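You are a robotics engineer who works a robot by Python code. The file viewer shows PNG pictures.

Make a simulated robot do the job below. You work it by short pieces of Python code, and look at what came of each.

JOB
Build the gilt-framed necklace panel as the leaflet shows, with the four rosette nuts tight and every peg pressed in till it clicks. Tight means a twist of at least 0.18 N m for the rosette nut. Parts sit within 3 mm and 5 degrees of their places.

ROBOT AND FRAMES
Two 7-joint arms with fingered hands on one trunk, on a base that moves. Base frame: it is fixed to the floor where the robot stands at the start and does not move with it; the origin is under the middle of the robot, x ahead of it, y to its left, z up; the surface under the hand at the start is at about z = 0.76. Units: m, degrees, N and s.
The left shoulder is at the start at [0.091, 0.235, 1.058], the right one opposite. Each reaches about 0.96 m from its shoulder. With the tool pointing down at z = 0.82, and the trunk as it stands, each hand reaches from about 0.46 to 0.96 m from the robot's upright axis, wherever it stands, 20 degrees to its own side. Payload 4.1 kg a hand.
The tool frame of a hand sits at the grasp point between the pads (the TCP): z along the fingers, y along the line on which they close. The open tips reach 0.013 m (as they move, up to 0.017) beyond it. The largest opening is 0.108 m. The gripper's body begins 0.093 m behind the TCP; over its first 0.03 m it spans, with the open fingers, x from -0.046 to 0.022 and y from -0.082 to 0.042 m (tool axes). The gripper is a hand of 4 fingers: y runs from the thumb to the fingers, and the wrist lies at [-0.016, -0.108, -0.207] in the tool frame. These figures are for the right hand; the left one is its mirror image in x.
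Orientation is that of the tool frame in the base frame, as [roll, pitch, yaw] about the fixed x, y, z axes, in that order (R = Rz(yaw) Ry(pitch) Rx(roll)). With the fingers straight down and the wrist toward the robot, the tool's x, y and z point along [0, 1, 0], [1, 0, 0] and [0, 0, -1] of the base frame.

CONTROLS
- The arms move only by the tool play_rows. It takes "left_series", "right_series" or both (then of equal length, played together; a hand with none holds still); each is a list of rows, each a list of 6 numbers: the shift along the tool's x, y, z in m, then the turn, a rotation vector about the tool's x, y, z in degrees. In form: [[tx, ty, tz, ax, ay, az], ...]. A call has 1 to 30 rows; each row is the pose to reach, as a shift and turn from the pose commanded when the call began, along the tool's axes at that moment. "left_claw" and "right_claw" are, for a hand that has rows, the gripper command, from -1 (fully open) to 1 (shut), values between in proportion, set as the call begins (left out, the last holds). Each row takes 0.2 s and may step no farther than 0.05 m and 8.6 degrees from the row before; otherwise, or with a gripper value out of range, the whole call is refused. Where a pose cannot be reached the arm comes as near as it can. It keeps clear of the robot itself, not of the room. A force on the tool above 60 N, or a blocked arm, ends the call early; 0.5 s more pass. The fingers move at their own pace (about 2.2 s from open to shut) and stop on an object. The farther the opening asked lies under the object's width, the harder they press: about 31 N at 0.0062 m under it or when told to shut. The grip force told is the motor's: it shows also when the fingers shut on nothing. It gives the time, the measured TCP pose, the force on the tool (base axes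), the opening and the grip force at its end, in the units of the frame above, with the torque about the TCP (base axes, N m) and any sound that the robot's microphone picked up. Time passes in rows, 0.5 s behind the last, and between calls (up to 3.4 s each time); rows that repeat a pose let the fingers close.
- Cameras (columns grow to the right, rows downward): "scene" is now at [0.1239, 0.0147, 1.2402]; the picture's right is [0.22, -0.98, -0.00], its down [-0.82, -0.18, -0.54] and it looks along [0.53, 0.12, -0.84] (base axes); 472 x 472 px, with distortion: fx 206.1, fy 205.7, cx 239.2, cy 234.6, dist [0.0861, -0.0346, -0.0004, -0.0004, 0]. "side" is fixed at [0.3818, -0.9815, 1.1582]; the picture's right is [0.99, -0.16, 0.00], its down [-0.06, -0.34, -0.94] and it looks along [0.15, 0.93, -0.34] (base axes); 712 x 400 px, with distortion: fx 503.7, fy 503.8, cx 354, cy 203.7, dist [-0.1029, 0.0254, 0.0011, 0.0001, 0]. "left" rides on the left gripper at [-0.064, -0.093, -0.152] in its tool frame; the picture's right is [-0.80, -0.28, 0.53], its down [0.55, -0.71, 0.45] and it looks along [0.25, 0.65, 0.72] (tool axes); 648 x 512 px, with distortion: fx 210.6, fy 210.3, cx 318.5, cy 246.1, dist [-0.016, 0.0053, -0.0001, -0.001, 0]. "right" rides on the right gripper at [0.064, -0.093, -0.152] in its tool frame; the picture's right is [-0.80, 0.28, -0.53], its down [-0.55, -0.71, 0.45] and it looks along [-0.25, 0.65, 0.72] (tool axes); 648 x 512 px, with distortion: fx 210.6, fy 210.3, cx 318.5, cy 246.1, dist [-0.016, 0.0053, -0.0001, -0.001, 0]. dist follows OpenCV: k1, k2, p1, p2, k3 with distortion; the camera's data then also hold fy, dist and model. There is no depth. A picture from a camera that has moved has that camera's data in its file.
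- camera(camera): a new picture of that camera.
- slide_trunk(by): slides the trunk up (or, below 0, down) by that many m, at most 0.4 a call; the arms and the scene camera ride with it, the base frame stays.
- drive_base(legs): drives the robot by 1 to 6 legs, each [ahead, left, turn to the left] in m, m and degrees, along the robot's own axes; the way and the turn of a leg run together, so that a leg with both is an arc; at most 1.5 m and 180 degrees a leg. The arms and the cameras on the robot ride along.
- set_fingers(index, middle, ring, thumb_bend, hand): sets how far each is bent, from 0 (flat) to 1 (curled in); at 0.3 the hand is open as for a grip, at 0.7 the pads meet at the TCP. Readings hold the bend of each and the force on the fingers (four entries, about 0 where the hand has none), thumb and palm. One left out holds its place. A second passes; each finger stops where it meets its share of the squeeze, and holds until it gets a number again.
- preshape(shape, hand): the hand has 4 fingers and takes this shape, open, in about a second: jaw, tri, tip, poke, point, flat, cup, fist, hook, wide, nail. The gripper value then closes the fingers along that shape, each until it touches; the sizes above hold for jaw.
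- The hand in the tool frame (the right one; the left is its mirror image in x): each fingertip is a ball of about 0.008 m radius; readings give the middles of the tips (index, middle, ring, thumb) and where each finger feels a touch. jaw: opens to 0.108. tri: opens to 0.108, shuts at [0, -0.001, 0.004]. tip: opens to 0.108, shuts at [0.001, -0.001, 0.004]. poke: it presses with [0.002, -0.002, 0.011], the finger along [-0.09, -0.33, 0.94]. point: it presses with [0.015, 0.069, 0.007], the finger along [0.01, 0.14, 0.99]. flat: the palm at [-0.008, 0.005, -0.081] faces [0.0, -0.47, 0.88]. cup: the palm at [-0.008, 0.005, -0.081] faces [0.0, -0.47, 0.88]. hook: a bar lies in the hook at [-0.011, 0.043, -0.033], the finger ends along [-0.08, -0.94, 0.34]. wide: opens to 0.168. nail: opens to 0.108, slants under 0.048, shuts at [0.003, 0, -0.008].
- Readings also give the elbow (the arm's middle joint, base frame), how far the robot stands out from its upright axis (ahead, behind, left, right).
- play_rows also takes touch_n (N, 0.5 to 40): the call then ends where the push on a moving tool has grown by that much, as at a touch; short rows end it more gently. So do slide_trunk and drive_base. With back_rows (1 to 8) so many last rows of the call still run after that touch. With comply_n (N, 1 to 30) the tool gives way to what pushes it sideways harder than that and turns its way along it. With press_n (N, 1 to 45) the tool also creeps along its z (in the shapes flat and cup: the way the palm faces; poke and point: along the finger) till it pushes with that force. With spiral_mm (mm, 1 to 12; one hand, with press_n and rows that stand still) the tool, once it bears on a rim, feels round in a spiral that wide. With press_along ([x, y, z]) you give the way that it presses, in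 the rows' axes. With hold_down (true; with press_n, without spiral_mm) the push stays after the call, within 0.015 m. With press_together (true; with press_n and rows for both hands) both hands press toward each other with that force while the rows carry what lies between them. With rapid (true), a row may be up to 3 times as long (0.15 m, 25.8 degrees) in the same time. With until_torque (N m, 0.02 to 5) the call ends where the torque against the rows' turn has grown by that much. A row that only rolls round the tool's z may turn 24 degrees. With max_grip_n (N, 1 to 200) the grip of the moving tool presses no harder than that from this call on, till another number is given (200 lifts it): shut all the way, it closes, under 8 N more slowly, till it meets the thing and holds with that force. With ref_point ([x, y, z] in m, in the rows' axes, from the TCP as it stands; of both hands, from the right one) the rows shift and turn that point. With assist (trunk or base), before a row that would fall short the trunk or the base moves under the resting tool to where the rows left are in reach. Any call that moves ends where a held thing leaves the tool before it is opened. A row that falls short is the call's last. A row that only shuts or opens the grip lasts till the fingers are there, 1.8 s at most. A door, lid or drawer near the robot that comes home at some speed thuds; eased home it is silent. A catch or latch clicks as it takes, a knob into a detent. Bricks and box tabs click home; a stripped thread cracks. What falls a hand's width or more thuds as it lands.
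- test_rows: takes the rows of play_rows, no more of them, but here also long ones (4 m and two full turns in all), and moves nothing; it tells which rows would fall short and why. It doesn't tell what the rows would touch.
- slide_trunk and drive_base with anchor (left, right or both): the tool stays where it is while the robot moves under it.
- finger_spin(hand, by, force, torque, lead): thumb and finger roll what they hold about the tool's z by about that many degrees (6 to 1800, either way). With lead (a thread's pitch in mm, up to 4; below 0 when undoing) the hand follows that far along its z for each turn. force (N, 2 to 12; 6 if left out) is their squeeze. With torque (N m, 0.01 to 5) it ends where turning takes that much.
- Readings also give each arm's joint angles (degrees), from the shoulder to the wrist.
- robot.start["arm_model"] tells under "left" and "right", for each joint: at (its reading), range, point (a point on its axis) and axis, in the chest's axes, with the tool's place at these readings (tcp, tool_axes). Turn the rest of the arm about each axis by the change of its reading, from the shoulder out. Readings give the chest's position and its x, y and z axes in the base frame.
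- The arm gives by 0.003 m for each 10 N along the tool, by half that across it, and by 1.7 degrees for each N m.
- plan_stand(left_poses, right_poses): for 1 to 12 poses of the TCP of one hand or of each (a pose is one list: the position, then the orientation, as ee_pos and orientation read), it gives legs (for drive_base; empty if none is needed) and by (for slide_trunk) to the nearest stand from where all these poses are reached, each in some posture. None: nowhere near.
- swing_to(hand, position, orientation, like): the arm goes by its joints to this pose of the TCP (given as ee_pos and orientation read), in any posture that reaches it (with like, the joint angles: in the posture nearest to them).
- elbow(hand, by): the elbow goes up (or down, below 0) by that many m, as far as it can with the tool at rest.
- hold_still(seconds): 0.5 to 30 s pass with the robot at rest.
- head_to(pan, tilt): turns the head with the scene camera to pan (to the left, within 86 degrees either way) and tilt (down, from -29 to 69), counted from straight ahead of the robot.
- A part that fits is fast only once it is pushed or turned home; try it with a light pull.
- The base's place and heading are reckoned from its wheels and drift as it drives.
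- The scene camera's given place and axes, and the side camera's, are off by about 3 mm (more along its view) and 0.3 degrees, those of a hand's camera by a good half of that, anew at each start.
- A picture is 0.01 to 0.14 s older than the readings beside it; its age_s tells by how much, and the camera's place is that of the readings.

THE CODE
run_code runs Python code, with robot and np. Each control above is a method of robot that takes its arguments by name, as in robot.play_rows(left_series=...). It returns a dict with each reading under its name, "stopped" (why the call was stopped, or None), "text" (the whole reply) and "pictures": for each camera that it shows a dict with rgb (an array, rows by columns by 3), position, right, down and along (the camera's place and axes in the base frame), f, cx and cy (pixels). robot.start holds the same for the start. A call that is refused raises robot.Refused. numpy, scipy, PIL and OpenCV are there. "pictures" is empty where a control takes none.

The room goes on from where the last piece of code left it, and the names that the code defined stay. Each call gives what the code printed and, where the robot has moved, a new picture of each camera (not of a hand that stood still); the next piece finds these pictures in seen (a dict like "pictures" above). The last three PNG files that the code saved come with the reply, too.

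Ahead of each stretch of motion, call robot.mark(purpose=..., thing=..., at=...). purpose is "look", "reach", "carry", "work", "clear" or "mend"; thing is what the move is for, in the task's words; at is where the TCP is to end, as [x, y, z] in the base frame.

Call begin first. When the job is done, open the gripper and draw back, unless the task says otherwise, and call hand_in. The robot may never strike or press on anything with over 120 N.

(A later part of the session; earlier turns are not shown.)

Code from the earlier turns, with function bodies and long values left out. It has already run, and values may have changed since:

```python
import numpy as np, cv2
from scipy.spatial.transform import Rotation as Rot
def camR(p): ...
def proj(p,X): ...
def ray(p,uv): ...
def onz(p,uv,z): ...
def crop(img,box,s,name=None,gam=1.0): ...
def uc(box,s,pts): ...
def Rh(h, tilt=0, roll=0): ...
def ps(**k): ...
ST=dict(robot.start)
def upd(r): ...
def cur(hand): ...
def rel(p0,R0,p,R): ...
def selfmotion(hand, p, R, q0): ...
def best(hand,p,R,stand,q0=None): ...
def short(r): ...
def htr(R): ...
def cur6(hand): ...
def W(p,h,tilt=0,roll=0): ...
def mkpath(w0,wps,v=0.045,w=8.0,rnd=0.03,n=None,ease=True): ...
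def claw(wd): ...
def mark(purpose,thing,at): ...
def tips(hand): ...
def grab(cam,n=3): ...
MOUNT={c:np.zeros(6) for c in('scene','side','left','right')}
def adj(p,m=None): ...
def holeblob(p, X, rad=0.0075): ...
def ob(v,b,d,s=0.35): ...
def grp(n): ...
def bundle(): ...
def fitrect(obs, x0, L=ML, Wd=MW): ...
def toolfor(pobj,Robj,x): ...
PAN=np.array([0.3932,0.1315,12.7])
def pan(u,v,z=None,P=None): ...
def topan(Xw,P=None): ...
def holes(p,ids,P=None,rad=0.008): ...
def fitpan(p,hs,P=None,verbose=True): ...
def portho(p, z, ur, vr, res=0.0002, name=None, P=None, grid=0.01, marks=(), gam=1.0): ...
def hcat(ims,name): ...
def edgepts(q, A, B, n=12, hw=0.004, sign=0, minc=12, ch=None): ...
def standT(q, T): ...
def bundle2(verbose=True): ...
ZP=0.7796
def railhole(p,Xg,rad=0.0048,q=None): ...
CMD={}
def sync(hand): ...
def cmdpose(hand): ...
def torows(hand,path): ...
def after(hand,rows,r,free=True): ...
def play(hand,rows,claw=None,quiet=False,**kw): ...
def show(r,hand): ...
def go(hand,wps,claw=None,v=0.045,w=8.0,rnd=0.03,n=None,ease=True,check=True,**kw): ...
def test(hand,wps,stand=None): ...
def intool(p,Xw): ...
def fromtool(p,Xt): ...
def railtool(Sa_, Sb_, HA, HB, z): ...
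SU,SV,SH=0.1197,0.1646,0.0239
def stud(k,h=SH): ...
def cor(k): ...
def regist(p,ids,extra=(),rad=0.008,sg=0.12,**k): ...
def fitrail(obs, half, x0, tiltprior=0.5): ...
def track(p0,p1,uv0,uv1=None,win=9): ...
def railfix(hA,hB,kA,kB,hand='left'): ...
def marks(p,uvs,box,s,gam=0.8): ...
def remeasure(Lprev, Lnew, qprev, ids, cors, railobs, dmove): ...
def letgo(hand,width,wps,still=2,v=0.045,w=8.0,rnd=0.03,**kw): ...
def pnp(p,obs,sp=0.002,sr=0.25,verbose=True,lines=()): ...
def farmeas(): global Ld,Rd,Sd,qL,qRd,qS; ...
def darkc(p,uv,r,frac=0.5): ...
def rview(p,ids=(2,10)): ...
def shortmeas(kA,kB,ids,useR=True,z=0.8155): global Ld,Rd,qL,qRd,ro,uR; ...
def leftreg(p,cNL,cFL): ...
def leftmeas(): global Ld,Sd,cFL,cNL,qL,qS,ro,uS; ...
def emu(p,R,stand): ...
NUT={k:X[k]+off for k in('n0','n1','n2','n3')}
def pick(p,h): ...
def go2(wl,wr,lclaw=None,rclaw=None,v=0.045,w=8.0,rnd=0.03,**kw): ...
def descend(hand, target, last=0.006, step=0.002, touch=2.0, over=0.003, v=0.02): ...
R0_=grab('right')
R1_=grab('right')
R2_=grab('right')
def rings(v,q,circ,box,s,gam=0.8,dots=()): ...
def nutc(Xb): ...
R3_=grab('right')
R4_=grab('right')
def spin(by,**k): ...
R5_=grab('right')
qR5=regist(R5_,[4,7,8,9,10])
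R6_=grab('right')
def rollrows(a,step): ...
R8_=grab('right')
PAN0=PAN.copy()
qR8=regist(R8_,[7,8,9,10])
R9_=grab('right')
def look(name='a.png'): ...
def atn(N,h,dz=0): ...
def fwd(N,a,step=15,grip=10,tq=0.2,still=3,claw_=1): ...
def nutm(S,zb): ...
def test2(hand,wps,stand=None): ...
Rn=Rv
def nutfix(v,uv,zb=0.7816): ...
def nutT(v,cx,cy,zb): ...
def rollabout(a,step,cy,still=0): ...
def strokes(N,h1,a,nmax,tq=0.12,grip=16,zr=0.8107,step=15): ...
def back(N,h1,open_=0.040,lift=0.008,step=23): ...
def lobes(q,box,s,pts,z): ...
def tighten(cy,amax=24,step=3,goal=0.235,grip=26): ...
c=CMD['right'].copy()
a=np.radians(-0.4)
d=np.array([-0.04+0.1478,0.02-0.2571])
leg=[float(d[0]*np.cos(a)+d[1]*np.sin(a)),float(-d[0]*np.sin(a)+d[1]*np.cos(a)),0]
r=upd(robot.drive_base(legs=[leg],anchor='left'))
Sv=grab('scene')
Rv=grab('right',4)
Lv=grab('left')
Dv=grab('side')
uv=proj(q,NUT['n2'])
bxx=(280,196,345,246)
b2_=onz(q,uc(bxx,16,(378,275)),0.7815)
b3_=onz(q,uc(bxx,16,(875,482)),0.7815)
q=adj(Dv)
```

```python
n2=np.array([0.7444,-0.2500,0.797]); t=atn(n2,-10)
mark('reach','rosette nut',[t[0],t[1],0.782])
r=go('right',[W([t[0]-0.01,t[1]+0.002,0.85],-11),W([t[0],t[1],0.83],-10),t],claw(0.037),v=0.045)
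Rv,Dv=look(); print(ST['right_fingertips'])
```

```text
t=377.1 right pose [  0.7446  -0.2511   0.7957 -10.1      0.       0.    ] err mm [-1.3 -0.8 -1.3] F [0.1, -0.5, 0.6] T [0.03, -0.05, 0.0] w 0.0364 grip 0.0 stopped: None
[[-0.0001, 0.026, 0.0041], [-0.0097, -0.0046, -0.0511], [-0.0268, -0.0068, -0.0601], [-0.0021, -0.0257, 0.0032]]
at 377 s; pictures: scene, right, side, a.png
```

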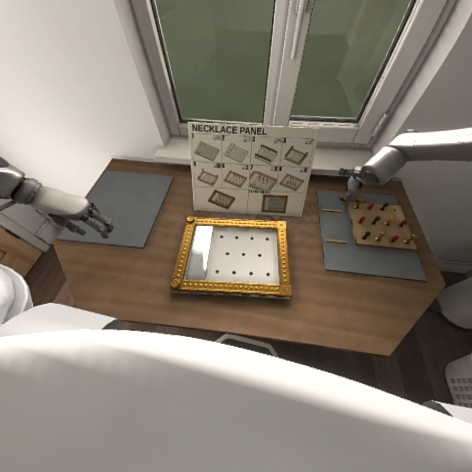

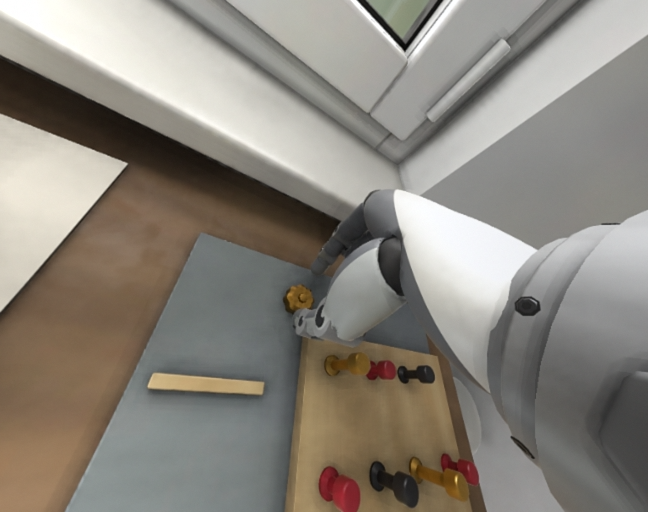

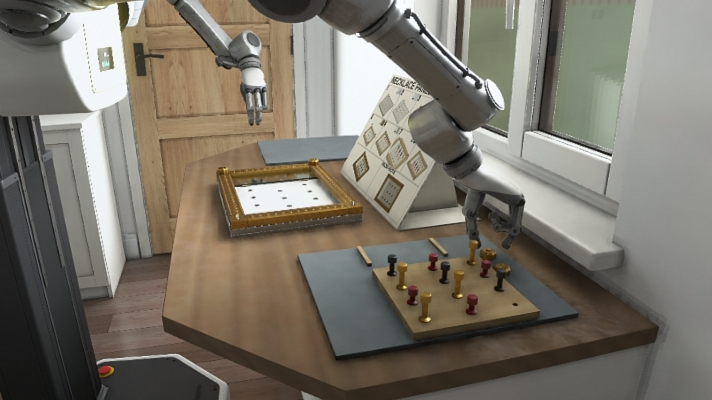

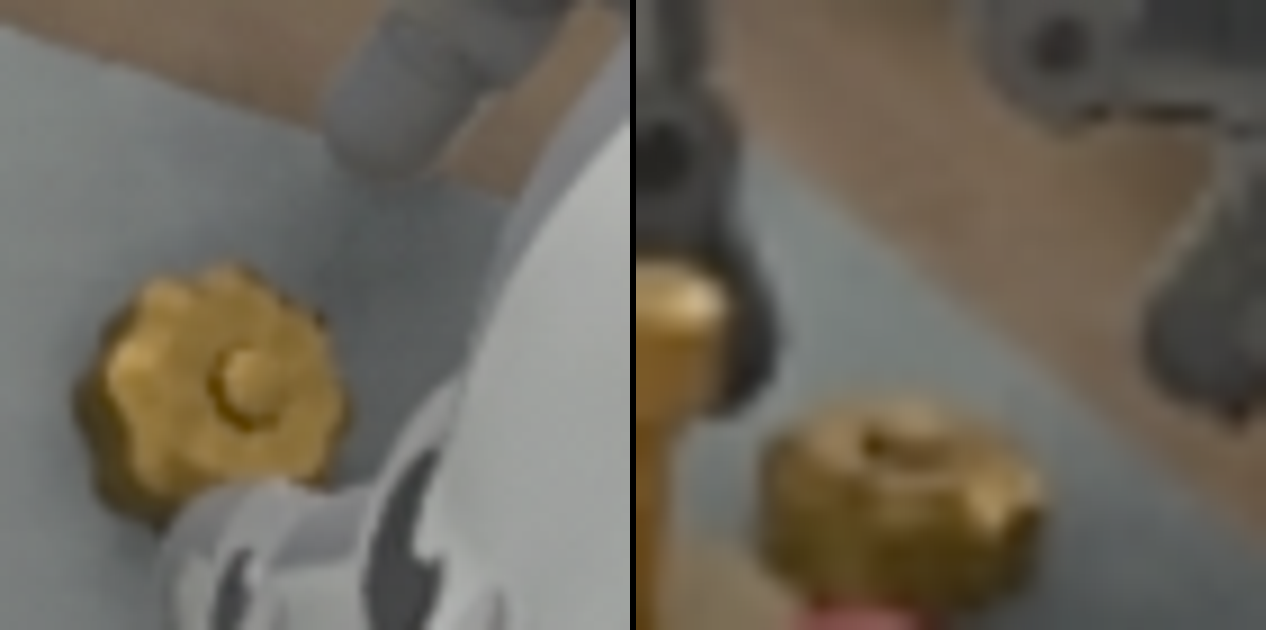

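```python
vs=[R0_,R1_,R2_,R3_,R4_,R5_,R6_,R8_,R9_,Rn,Rv]
Ps_=np.array([intool(v,adj(v)['position']) for v in vs]); print(np.round(Ps_*1e3,1), Ps_.mean(0), MOUNT['right'])
Rm=Rot.from_matrix(np.array([camR(adj(v))@v['Rt'] for v in vs])).mean().as_matrix()
TC=dict(adj(Rv)); TC['position']=Ps_.mean(0); TC['right'],TC['down'],TC['along']=Rm; TC['cam']='none'
def tray(uv,zt):
    d=np.ravel(ray(TC,np.array(uv,float))); return TC['position']+d*(zt-TC['position'][2])/d[2]
print('nut1 held',tray((312.6,287.1),0)*1e3,'nut2 held',tray((313.9,281.7),-0.001)*1e3,'NL pinch',tray((313.6,290.3),0)*1e3)
uvb=uc((275,255),9,(255,378)); print('now',tray(uvb,0.7957-0.7818)*1e3,'n1 hover',tray(uc((275,255),9,(255,372)),0.7949-0.7807)*1e3,'n1 down',tray(uc((275,255),9,(325,312)),0)*1e3)
```

```text
[[  63.   -91.3 -152.2]
 [  63.9  -92.3 -153.1]
 [  61.4  -91.1 -153.7]
 [  62.5  -91.7 -152.8]
 [  62.9  -90.2 -152.7]
 [  61.9  -90.8 -153.7]
 [  61.5  -93.3 -154.4]
 [  63.1  -90.6 -152.9]
 [  61.1  -92.5 -154.4]
 [  62.5  -91.5 -153.6]
 [  63.9  -90.6 -153.6]] [ 0.0625 -0.0914 -0.1534] [ 0.003   0.      0.0011  0.0005  0.0027 -0.0003]
nut1 held [0.4948 2.2484 0.    ] nut2 held [ 1.508   7.0993 -1.    ] NL pinch [-1.4414  0.0149  0.    ]
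now [ 0.7579 -3.1787 13.9   ] n1 hover [ 0.8835 -2.4405 14.2   ] n1 down [ 1.5906 -0.5906  0.    ]
at 377 s; pictures: none, as the robot has not moved
```

```python
def picknut(dx,dy,zfall):
    zs=[zfall*0.3,zfall*0.58]+list(np.arange(zfall-0.004,zfall+0.0041,0.0015))
    r=play('right',[[dx,dy,z,0,0,0] for z in zs],touch_n=1.5)
    if not r['stopped']: return False
    r=play('right',[[0,0,-0.0003,0,0,0]]*4,1,max_grip_n=8)
    if ST['right_finger_force']<5: r=play('right',[[0,0,-0.0006,0,0,0]]*3,1,max_grip_n=8)
    print(ST['right_fingertips'],ST['right_finger forces']); return 0.018<ST['right_width']<0.028 and ST['right_finger_force']>5
ok=picknut(0,-0.0038,0.0145)
Rg=grab('right')
if ok:
    sNR=stud('NR'); mark('carry','rosette nut',[sNR[0],sNR[1],0.812])
    c=CMD['right'].copy()
    r=play('right',torows('right',[c+[0,0.1*z,z,0,0,0] for z in (0.004,0.011,0.019,0.028)]))
    print(ST['right_fingertips'],ST['right_finger forces'])
Rv=grab('right')
hcat([crop(Rg['rgb'],(275,255,345,325),9,gam=0.7),crop(Rv['rgb'],(275,255,345,325),9,gam=0.7)],'a.png')
```

```text
t=379.3 right pose [  0.7446  -0.2492   0.7812 -10.0999  -0.1     -0.1   ] err mm [0. 0. 0.] F [0.1, 0.9, -0.3] T [-0.01, -0.03, 0.02] w 0.0362 grip 0.1 stopped: stopped in row 8 (right hand): the force on the tool changed by as much as was asked; the commanded pose now lies on the row's line, as far along as the tool got
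    {'right_touch': [[0.0023, 0.0279, 0.0126], None, None, None]}
t=381.4 right pose [  0.7446  -0.2492   0.7812 -10.1      0.      -0.1   ] err mm [ 0.  -0.  -0.3] F [-0.1, 0.9, 0.3] T [0.0, -0.01, -0.01] w 0.0223 grip 8.0 stopped: None
    {'right_mean force': [0.2, 0.17, 0.38], 'right_touch': [[0.0008, 0.0131, 0.0046], None, None, [-0.0006, -0.0134, 0.0029]]}
[[0.0004, 0.0179, 0.0037], [-0.0098, -0.0038, -0.0622], [-0.0267, -0.0054, -0.0692], [-0.0008, -0.0202, 0.0031]] [8.1, 0.0, 0.0, 0.1, 7.3, 0.0]
t=382.7 right pose [  0.7445  -0.2464   0.8083 -10.1      0.      -0.1   ] err mm [-0.1 -0.  -1.2] F [0.7, 0.2, -0.7] T [-0.03, 0.0, 0.01] w 0.0223 grip 7.7 stopped: None
    {'right_touch': [[0.0003, 0.0132, 0.0046], None, None, [-0.0016, -0.0128, 0.0027]]}
[[0.0004, 0.0179, 0.0037], [-0.0089, -0.003, -0.0627], [-0.0275, -0.0034, -0.0709], [-0.0005, -0.0188, 0.0028]] [7.4, 0.0, 0.0, 0.0, 7.4, 0.1]
at 383 s; pictures: scene, right, side, a.png
```

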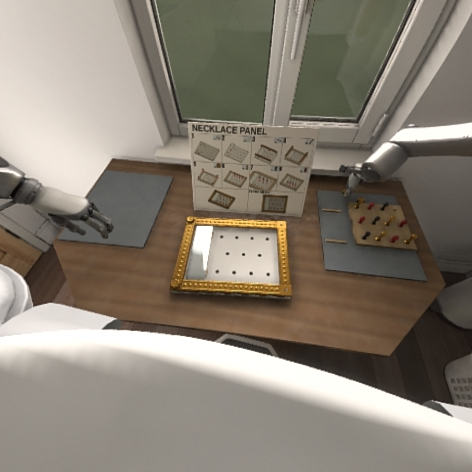

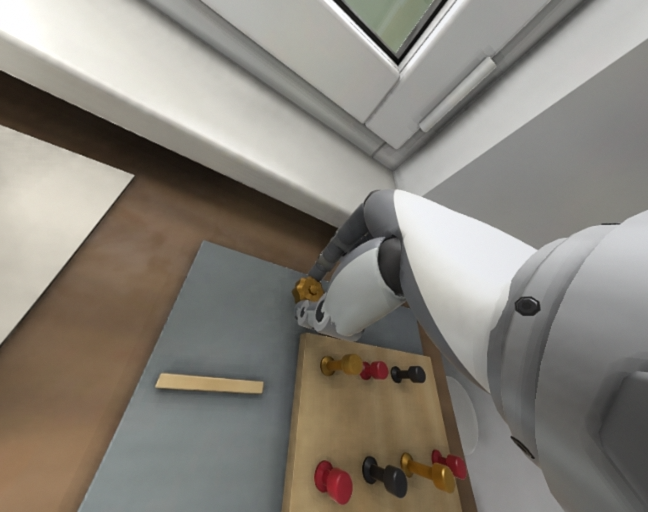

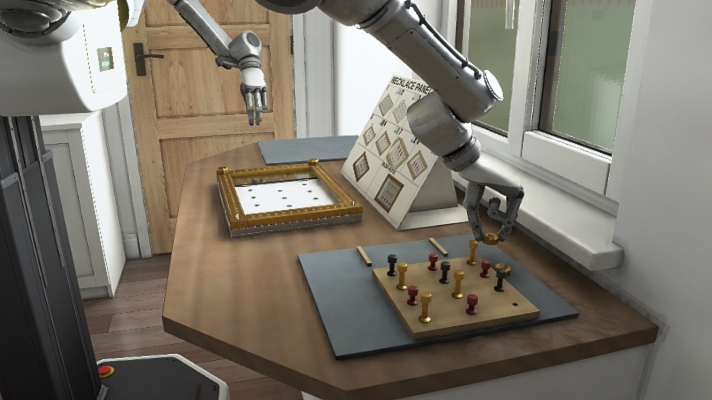

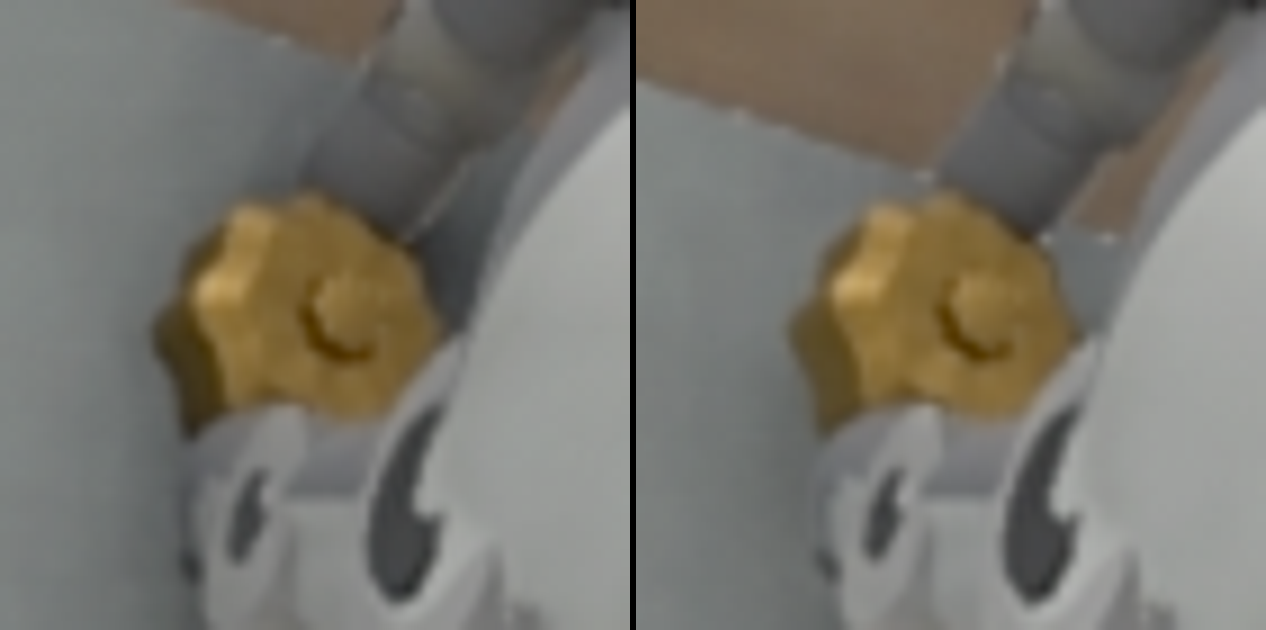

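```python
P8=np.array([0.4178,0.1377,4.35])
ims=[]
for v,q,P in ((R8_,qR8,P8),(R5_,qR5,PAN0)):
    T=pan(-SU,-SV,ZP+SH,P=P); B=pan(-SU,-SV,ZP+0.016,P=P); uv=proj(q,T); bb=(int(uv[0])-20,max(0,int(uv[1])-16),int(uv[0])+20,max(0,int(uv[1])-16)+40)
    ims.append(rings(v,q,[(T,0.003,(255,0,0)),(B,0.003,(255,0,0))],bb,18,dots=[pan(-SU+0.005,-SV,ZP+SH,P=P),pan(-SU,-SV+0.01,ZP+SH,P=P)]))
hcat(ims,'a.png')
sNR=stud('NR'); hN=80; tgt=sNR-Rh(hN)@np.array([-0.0003,-0.0003,0]); tgt[2]=0.8255
c=CMD['right']
r=go('right',[W([c[0]-0.015,c[1]+0.004,0.855],-8),W([0.55,-0.225,0.86],25),W([tgt[0]+0.025,tgt[1]-0.02,0.85],hN-4),W(tgt,hN)],v=0.048,w=8.4)
print(ST['right_fingertips'],ST['right_finger forces'],ST['right_joint angles'])
Rv=grab('right'); Dv=grab('side'); Lv=grab('left'); Sv=grab('scene')
uv2=proj(adj(Dv),sNR); b2=(int(uv2[0])-20,int(uv2[1])-25,int(uv2[0])+20,int(uv2[1])+15); print(b2)
uv=proj(adj(Sv),sNR); b=(int(uv[0])-18,int(uv[1])-18,int(uv[0])+18,int(uv[1])+18); print(b)
hcat([crop(Rv['rgb'],(275,255,345,325),8,gam=0.7),marks(Dv,[uv2],b2,14),marks(Sv,[uv],b,15)],'b.png')
```

```text
t=386.5 right pose [ 0.3039 -0.0576  0.8271 79.7999 -0.1     0.1   ] err mm [-0.1 -1.   1.6] F [0.2, -0.9, -0.4] T [0.0, -0.03, -0.02] w 0.0222 grip 7.5 stopped: None
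    {'right_touch': [[-0.0002, 0.0126, 0.0044], None, None, [-0.0004, -0.0132, 0.0029]]}
[[0.0004, 0.0179, 0.0037], [-0.0089, -0.003, -0.0627], [-0.0275, -0.0034, -0.0709], [-0.0005, -0.0188, 0.0028]] [7.2, 0.1, 0.0, 0.0, 7.1, 0.1] [85.4, 53.0, -111.7, 132.2, -142.8, 25.5, -136.1]
(216, 189, 256, 229)
(268, 270, 304, 306)
at 387 s; pictures: scene, right, side, a.png, b.png
```

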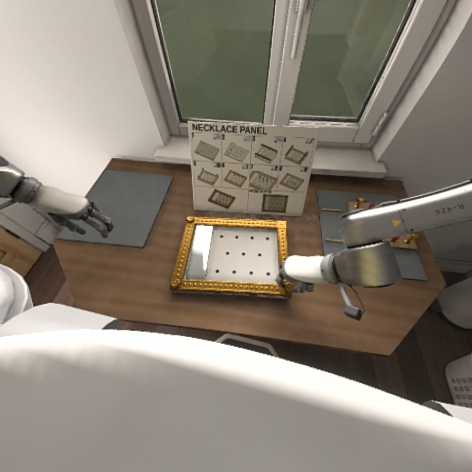

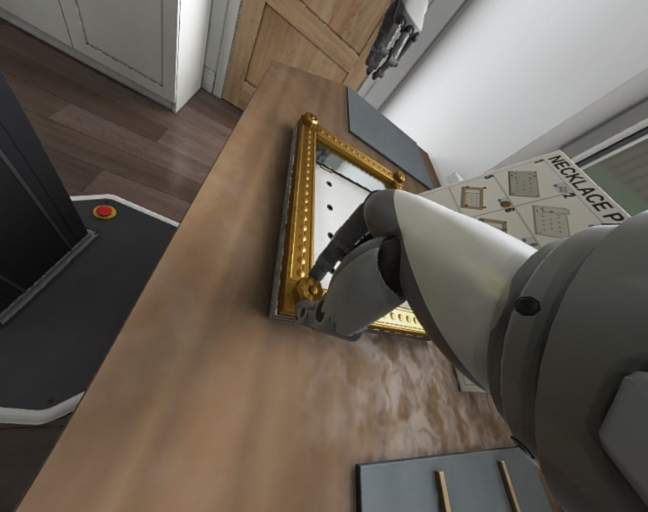

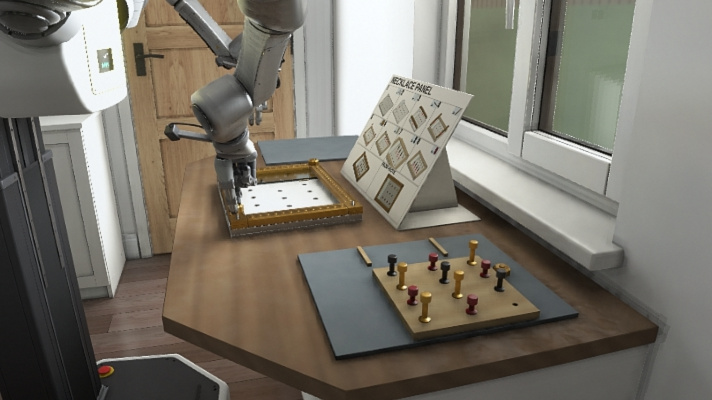

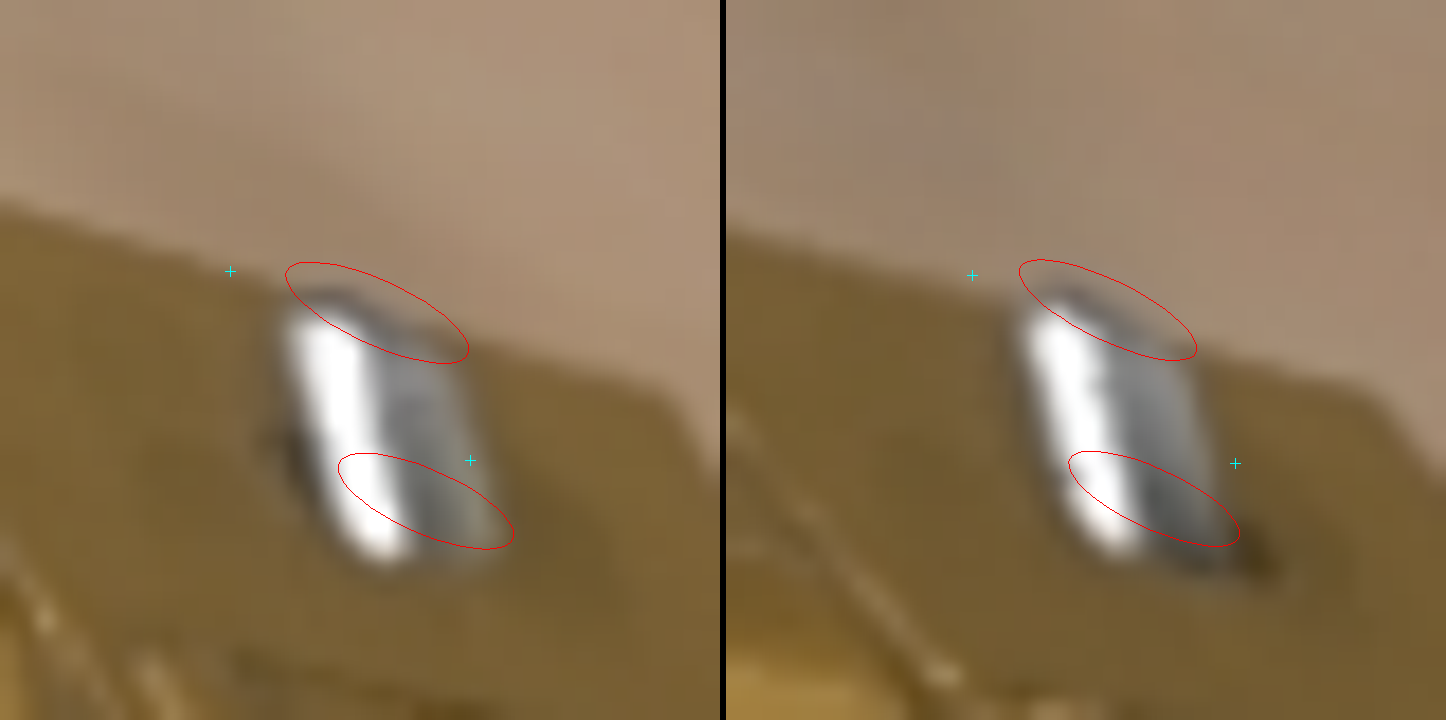

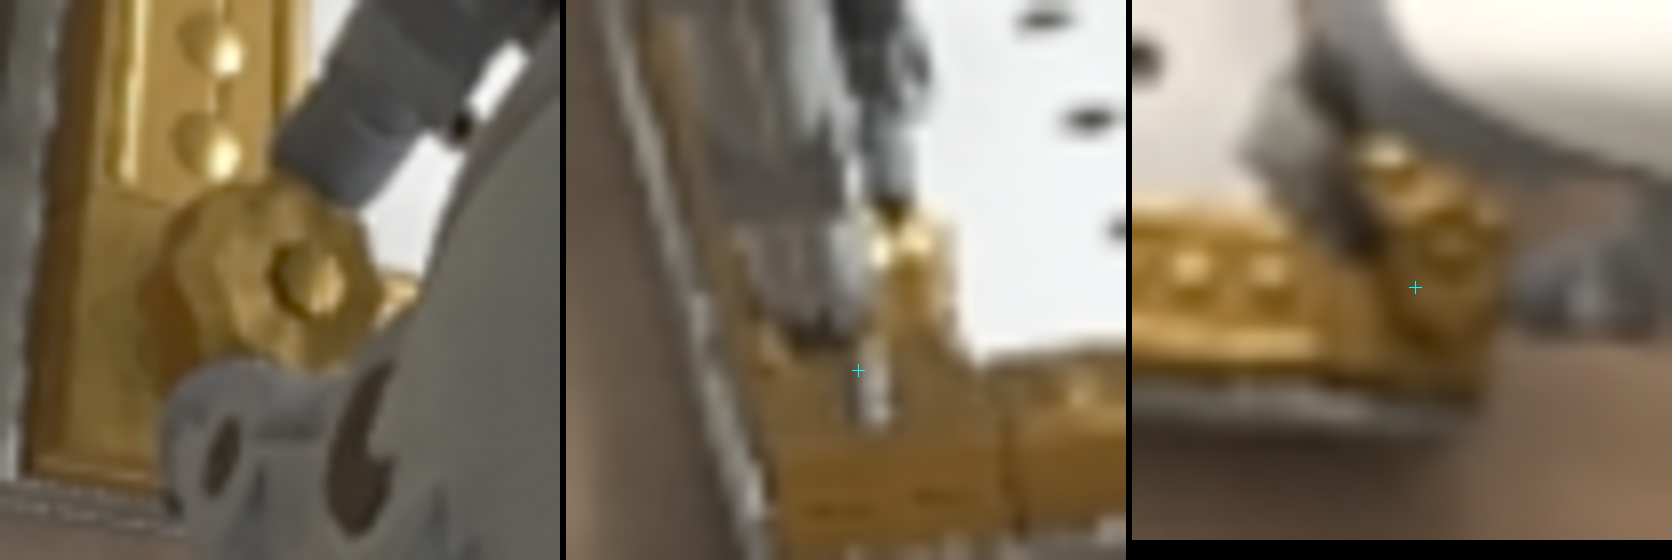

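```python
SU,SV=0.1188,0.1635; sNR=stud('NR')
def nutoff(Rv,ids,uvb,S,zt=0.0):
    qR=regist(Rv,ids)
    Rt=camR(qR).T@camR(TC)          # tool axes in the panel-registered frame
    tcp=qR['position']-Rt@TC['position']
    nt=tray(uvb,zt)-[0.001,0.00135,0]
    X=tcp+Rt@nt
    print('tcp',np.round(tcp,4),'reading',np.round(Rv['tcp'],4),'nut in tool',np.round(nt*1e3,1),'nut-stud',np.round((X-S)*1e3,1)); return X-S,qR
e,qR=nutoff(Rv,[7,8,9],uc((275,255),8,(312,280)),sNR,-0.0005)
blk=[pan(-SU+a*0.016,-SV+b_*0.016,0.7957) for a,b_ in((-1,-1),(-1,1),(1,-1),(1,1))]
st=[(stud('NR'),0.003,(255,0,0)),(stud('NR',0.016),0.003,(255,0,0))]
qS=regist(Sv,range(10),sp=0.004,sr=0.4); qD=regist(Dv,[0,1,2,4,5,6,9],sp=0.004,sr=0.5)
Xb=sNR+e+[0,0,0]
hcat([rings(Rv,qR,st,(265,260,335,330),8,gam=0.6,dots=blk+[pan(-0.1355,-0.1806)]),rings(Sv,qS,st+nutm(Xb,Xb[2]-0.0135),b,15,gam=0.8),rings(Dv,qD,st+nutm(Xb,Xb[2]-0.0135),b2,14,gam=0.8)],'a.png')
```

```text
right pnp shift mm [ 0.23 -2.08 -0.99] rot [-0.1   0.02 -0.04] res px [ 0.   -0.03 -0.01  0.03] lines/sig []
  holes [7, 8]
tcp [ 0.3039 -0.0598  0.8265] reading [ 0.3039 -0.0576  0.8271] nut in tool [-1.9 -1.  -0.5] nut-stud [ 0.6 -5.4 23.4]
scene pnp shift mm [ 1.17  0.23 -2.13] rot [ 0.03  0.01 -0.07] res px [ 0.01  0.01  0.05 -0.03 -0.1   0.03 -0.03 -0.01  0.03 -0.01  0.08  0.01  0.02  0.   -0.04 -0.03  0.03  0.07 -0.06 -0.03] lines/sig []
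  holes [0, 1, 2, 3, 4, 5, 6, 7, 8, 9]
side pnp shift mm [-5.99 -2.07 -0.07] rot [-0.06  0.06 -0.43] res px [ 0.12  0.07  0.03 -0.06 -0.01 -0.   -0.04 -0.06 -0.01  0.   -0.1   0.01  0.02  0.04] lines/sig []
  holes [0, 1, 2, 4, 5, 6, 9]
at 387 s; pictures: a.png
```

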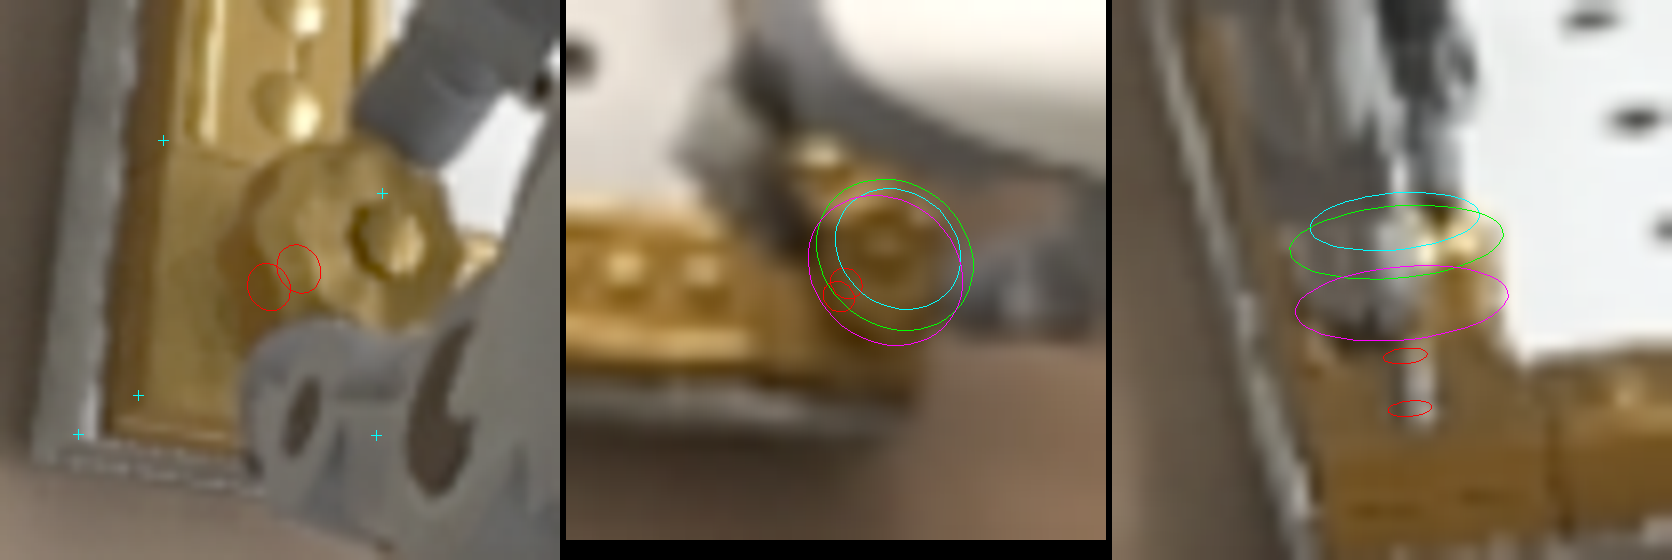

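```python
c=CMD['right'].copy(); z0=cur6('right')[2]; t=c+[0.0008,0.0028,0,0,0,0]
rows=torows('right',[t+[0,0,-z,0,0,0] for z in (0.003,0.006,0.008,0.0095,0.011,0.0125,0.014,0.0155,0.017)])
r=play('right',rows,touch_n=2.5)
print('sank',z0-cur6('right')[2],ST['right_fingertips'],ST['right_finger forces'])
Rv=grab('right'); Dv=grab('side'); Sv=grab('scene')
hcat([crop(Rv['rgb'],(275,255,345,325),8,gam=0.7),crop(Dv['rgb'],b2,14),crop(Sv['rgb'],b,15)],'a.png')
```

```text
t=388.6 right pose [ 0.304  -0.0548  0.8128 79.7999 -0.1     0.1   ] err mm [0. 0. 0.] F [0.3, -0.8, -0.4] T [-0.01, 0.0, 0.04] w 0.0215 grip 8.1 stopped: stopped in row 8 (right hand): the force on the tool changed by as much as was asked; the commanded pose now lies on the row's line, as far along as the tool got
    {'right_touch': [[0.001, 0.0125, 0.0039], None, None, [-0.0005, -0.0138, 0.0026]]}
sank 0.01429999999999998 [[-0.0001, 0.0176, 0.004], [-0.0089, -0.003, -0.0627], [-0.0275, -0.0034, -0.0709], [-0.0012, -0.0198, 0.0028]] [6.6, 0.0, 0.0, 0.1, 7.7, 0.0]
at 389 s; pictures: scene, right, side, a.png
```

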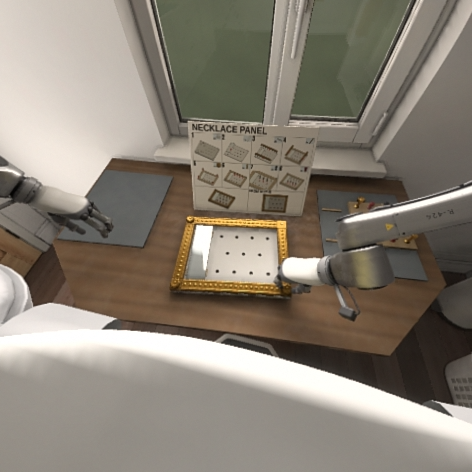

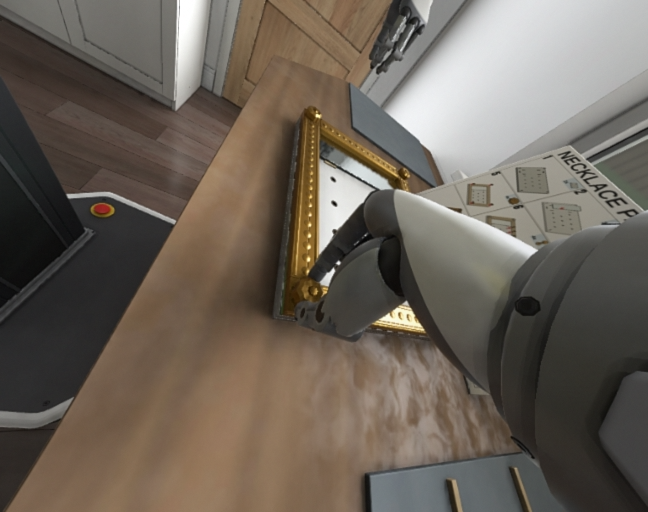

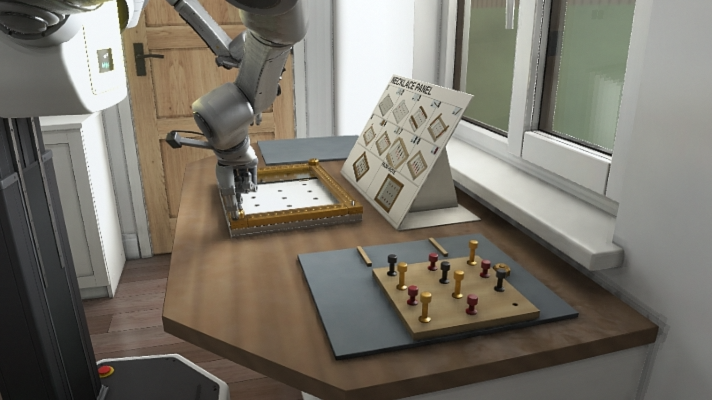

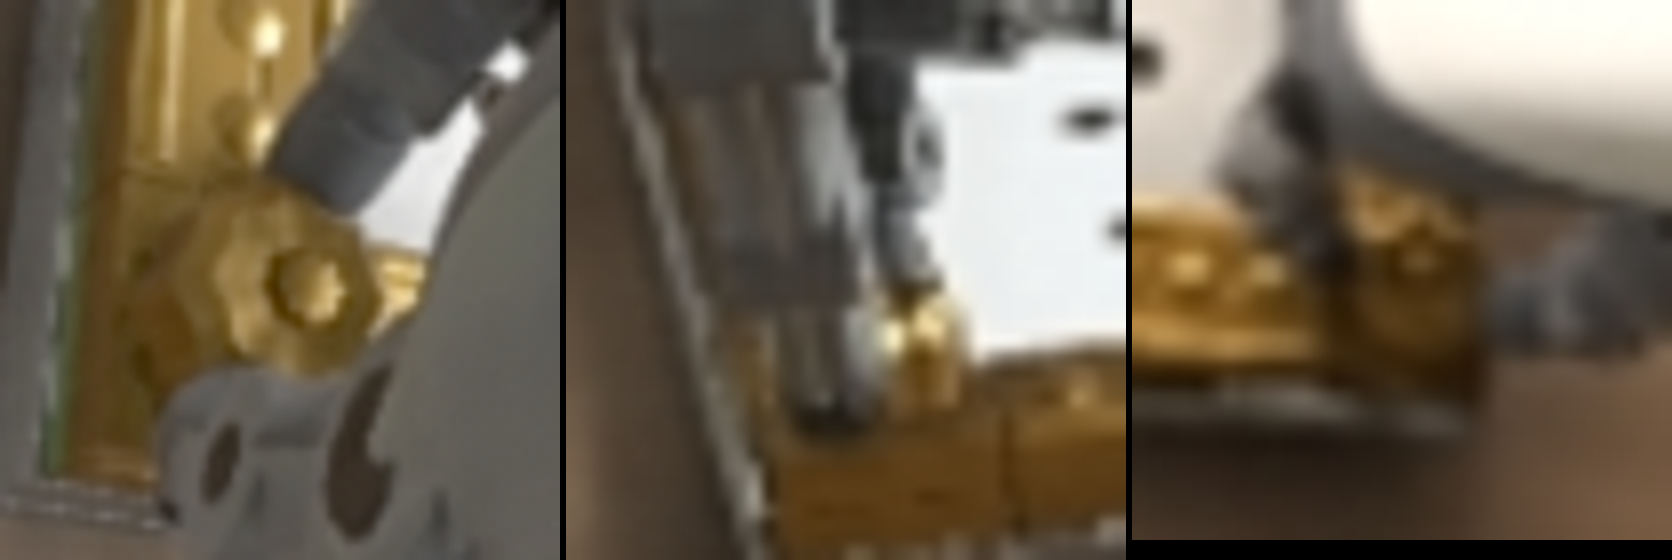

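```python
rows=rollabout(180,13,-0.001,still=1)
tt=robot.test_rows(right_series=[[float(x) for x in r_] for r_ in rows]+[[0,0,0,0,0,a] for a in (90,0,90,180,90,0)])['text']; print(tt[:200])
if 'every row' in tt:
    mark('work','rosette nut',[0.304,-0.056,0.809])
    c0=cur6('right').copy()
    r=play('right',rows,press_n=2.5,until_torque=0.12)
    print(ST['right_fingertips'],ST['right_finger forces'],ST['right_joint angles'])
    c1=cur6('right').copy(); F=np.array(ST['right_contact_force'])
    N=np.r_[(c0[:2]+c1[:2])/2+F[:2]*0.0001,0.8112]; print(N)
    if not r['stopped'] and np.linalg.norm(F[:2])<8:
        r=back(N,79.8)
Rv,Dv=look(); print(ST['right_joint angles'])
```

```text
every row is in reach
right fingertips at the last pose, as now bent (base frame): [[0.306, -0.038, 0.81], [0.311, -0.06, 0.877], [0.33, -0.064, 0.885], [0.3, -0.075, 0.811]]
t=392.1 right pose [   0.3043   -0.0562    0.8097 -100.1999   -0.1      -0.1   ] err mm [0. 0. 0.] F [3.9, -1.3, 1.8] T [-0.04, 0.0, 0.04] w 0.0209 grip 7.6 stopped: None
    {'right_touch': [[0.0001, 0.0115, 0.0045], None, None, [0.0001, -0.014, 0.0033]]}
[[0.0004, 0.0163, 0.0049], [-0.0089, -0.003, -0.0627], [-0.0275, -0.0034, -0.0709], [-0.0012, -0.0198, 0.0028]] [8.4, 0.1, 0.1, 0.0, 7.6, 0.0] [65.1, 22.1, -86.4, 108.0, -103.1, 116.4, 22.4]
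[ 0.3045 -0.0556  0.8112]
t=398.2 right pose [ 0.3027 -0.0552  0.8113 79.9    -0.2     0.    ] err mm [-2.1 -1.   0.1] F [-0.6, -0.8, 0.4] T [-0.01, 0.0, 0.01] w 0.0378 grip 0.0 stopped: None
[87.6, 48.7, -116.0, 132.4, -154.3, 26.0, -122.9]
at 398 s; pictures: scene, right, side, a.png
```

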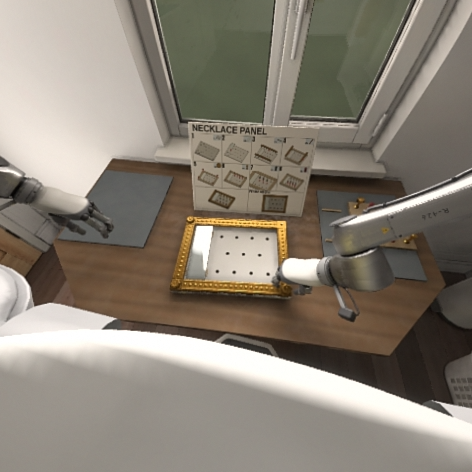

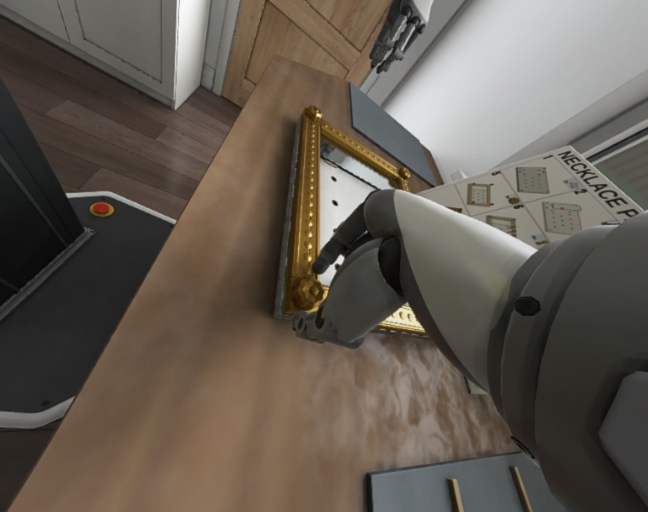

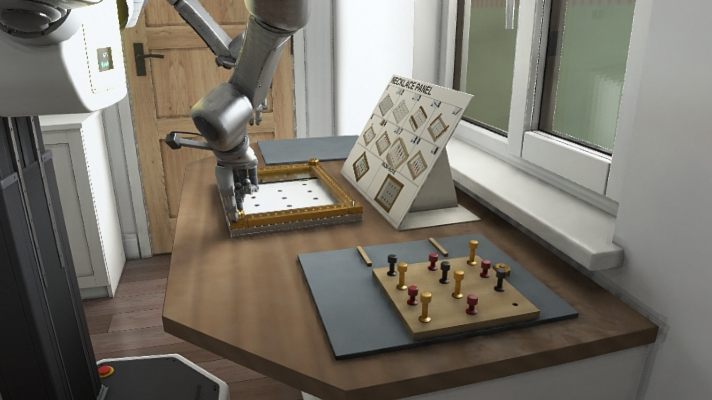

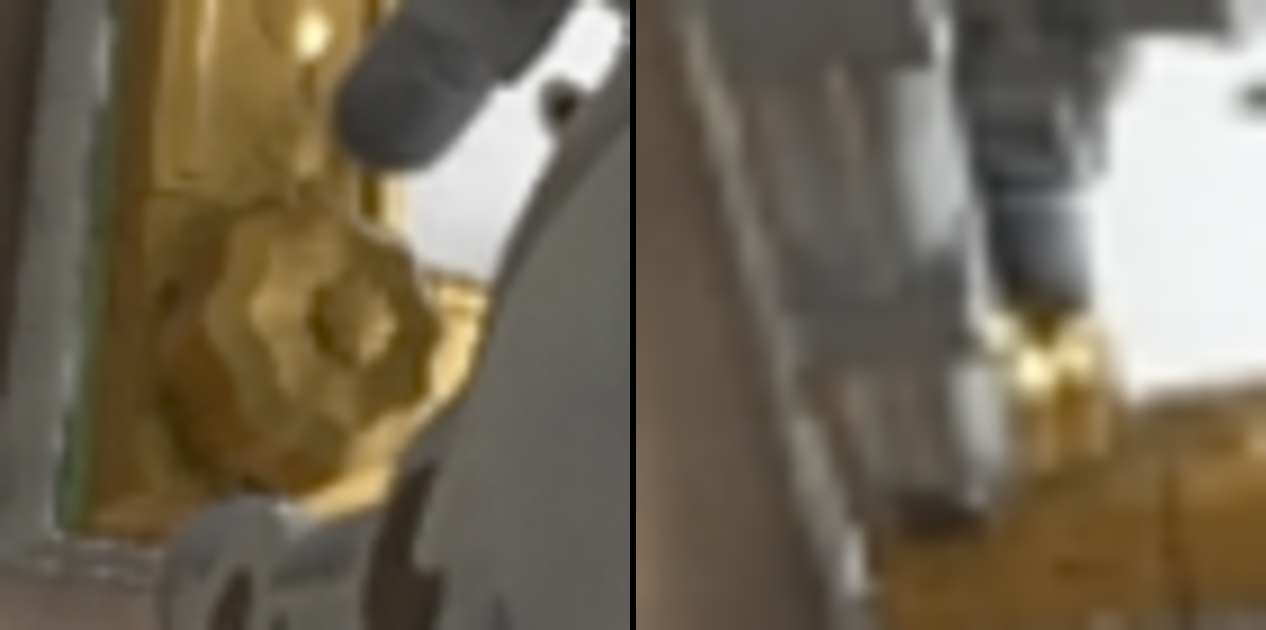

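```python
N+=[0.0007,-0.0004,-0.0003]
r=fwd(N,180,tq=0.12,grip=14)
F=np.array(ST['right_contact_force']); res='first'
if not r['stopped'] and 0.015<ST['right_width']<0.028 and np.linalg.norm(F[:2])<10:
    N[:2]+=np.clip(F[:2]*0.0001,-0.001,0.001)
    res=strokes(N,79.8,180,2,grip=14,zr=0.8105)
    if res=='free':
        N[2]-=0.0004
        res=strokes(N,79.8,180,2,grip=18,zr=0.8098,tq=0.11)
print(res,N)
Rv,Dv=look()
```

```text
t=402.6 right pose [   0.3043   -0.0583    0.8122 -100.1997    0.2       0.2   ] err mm [-0.7 -0.8  1.3] F [0.7, 2.0, 0.1] T [-0.04, -0.05, 0.03] w 0.0204 grip 14.0 stopped: None
    {'right_touch': [[-0.0001, 0.0111, 0.0036], None, None, [-0.0003, -0.0149, 0.0031]]}
    tips [0.0007, 0.0162, 0.0041] [-0.0014, -0.0203, 0.0038] [12.9, 0.1, 0.0, 0.0, 14.3, 0.0]
t=407.6 right pose [ 0.3031 -0.0557  0.8103 80.1998 -0.2     0.1   ] err mm [-2.5 -1.3 -0.6] F [0.0, 0.8, -0.9] T [-0.01, 0.01, -0.05] w 0.0393 grip 0.2 stopped: None
t=411.9 right pose [   0.3044   -0.0583    0.8113 -100.        0.        0.    ] err mm [-0.6 -1.   0.3] F [1.7, 0.0, -0.7] T [-0.03, 0.01, 0.02] w 0.02 grip 13.6 stopped: None
    {'right_touch': [[0.001, 0.011, 0.0046], None, None, [0.0001, -0.0154, 0.003]]}
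    tips [0.0016, 0.0159, 0.0048] [-0.0008, -0.0197, 0.0032] [13.9, 0.0, 0.1, 0.0, 13.9, 0.1]
t=417.0 right pose [ 0.3045 -0.0557  0.8103 80.1998 -0.2     0.1   ] err mm [-1.2 -1.3 -0.7] F [0.2, 0.4, 0.4] T [0.02, -0.03, 0.02] w 0.0418 grip 0.0 stopped: None
t=421.4 right pose [  0.3039  -0.0569   0.8119 -99.9998   0.1      0.2   ] err mm [-1.3  0.4  0.8] F [-0.5, -0.2, -0.5] T [-0.01, 0.03, 0.01] w 0.0212 grip 13.8 stopped: None
    {'right_touch': [[0.001, 0.0127, 0.0044], None, None, [0.0, -0.014, 0.0023]]}
    tips [0.0, 0.0155, 0.0041] [-0.0005, -0.0204, 0.0028] [12.1, 0.0, 0.0, 0.0, 12.6, 0.0]
t=426.4 right pose [ 0.3039 -0.0555  0.8107 80.2002 -0.2    -0.1   ] err mm [-1.8 -1.1 -0. ] F [-0.4, 0.3, 0.9] T [-0.03, -0.01, 0.01] w 0.0403 grip 0.0 stopped: None
t=431.0 right pose [   0.3026   -0.0577    0.8099 -100.1002   -0.1       0.2   ] err mm [-2.6 -0.4 -0.4] F [-0.1, 0.6, -0.4] T [-0.01, 0.0, 0.04] w 0.0184 grip 17.5 stopped: None
    {'right_touch': [[0.0024, 0.011, 0.0053], None, None, [-0.0001, -0.0147, 0.0036]]}
    tips [0.0046, 0.016, 0.0056] [-0.0015, -0.0212, 0.0032] [16.2, 0.0, 0.0, 0.1, 17.1, 0.0]
t=436.1 right pose [ 0.3047 -0.0545  0.8105 79.7001 -0.1    -0.1   ] err mm [-1.  -0.2  0.2] F [0.3, 0.3, -0.1] T [0.0, 0.02, -0.02] w 0.0412 grip 0.0 stopped: None
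t=440.7 right pose [  0.3021  -0.057    0.8102 -99.8      0.       0.    ] err mm [-3.1  0.3  0.3] F [-1.6, 2.2, -0.1] T [-0.02, 0.01, 0.02] w 0.0216 grip 18.6 stopped: None
    {'right_touch': [[0.0022, 0.0119, 0.0046], None, None, [0.0014, -0.0138, 0.0024]]}
    tips [0.0055, 0.0161, 0.004] [-0.0007, -0.0193, 0.0031] [15.7, 0.0, 0.0, 0.0, 17.6, 0.0]
free [ 0.3053 -0.0556  0.8099]
at 441 s; pictures: scene, right, side, a.png
```

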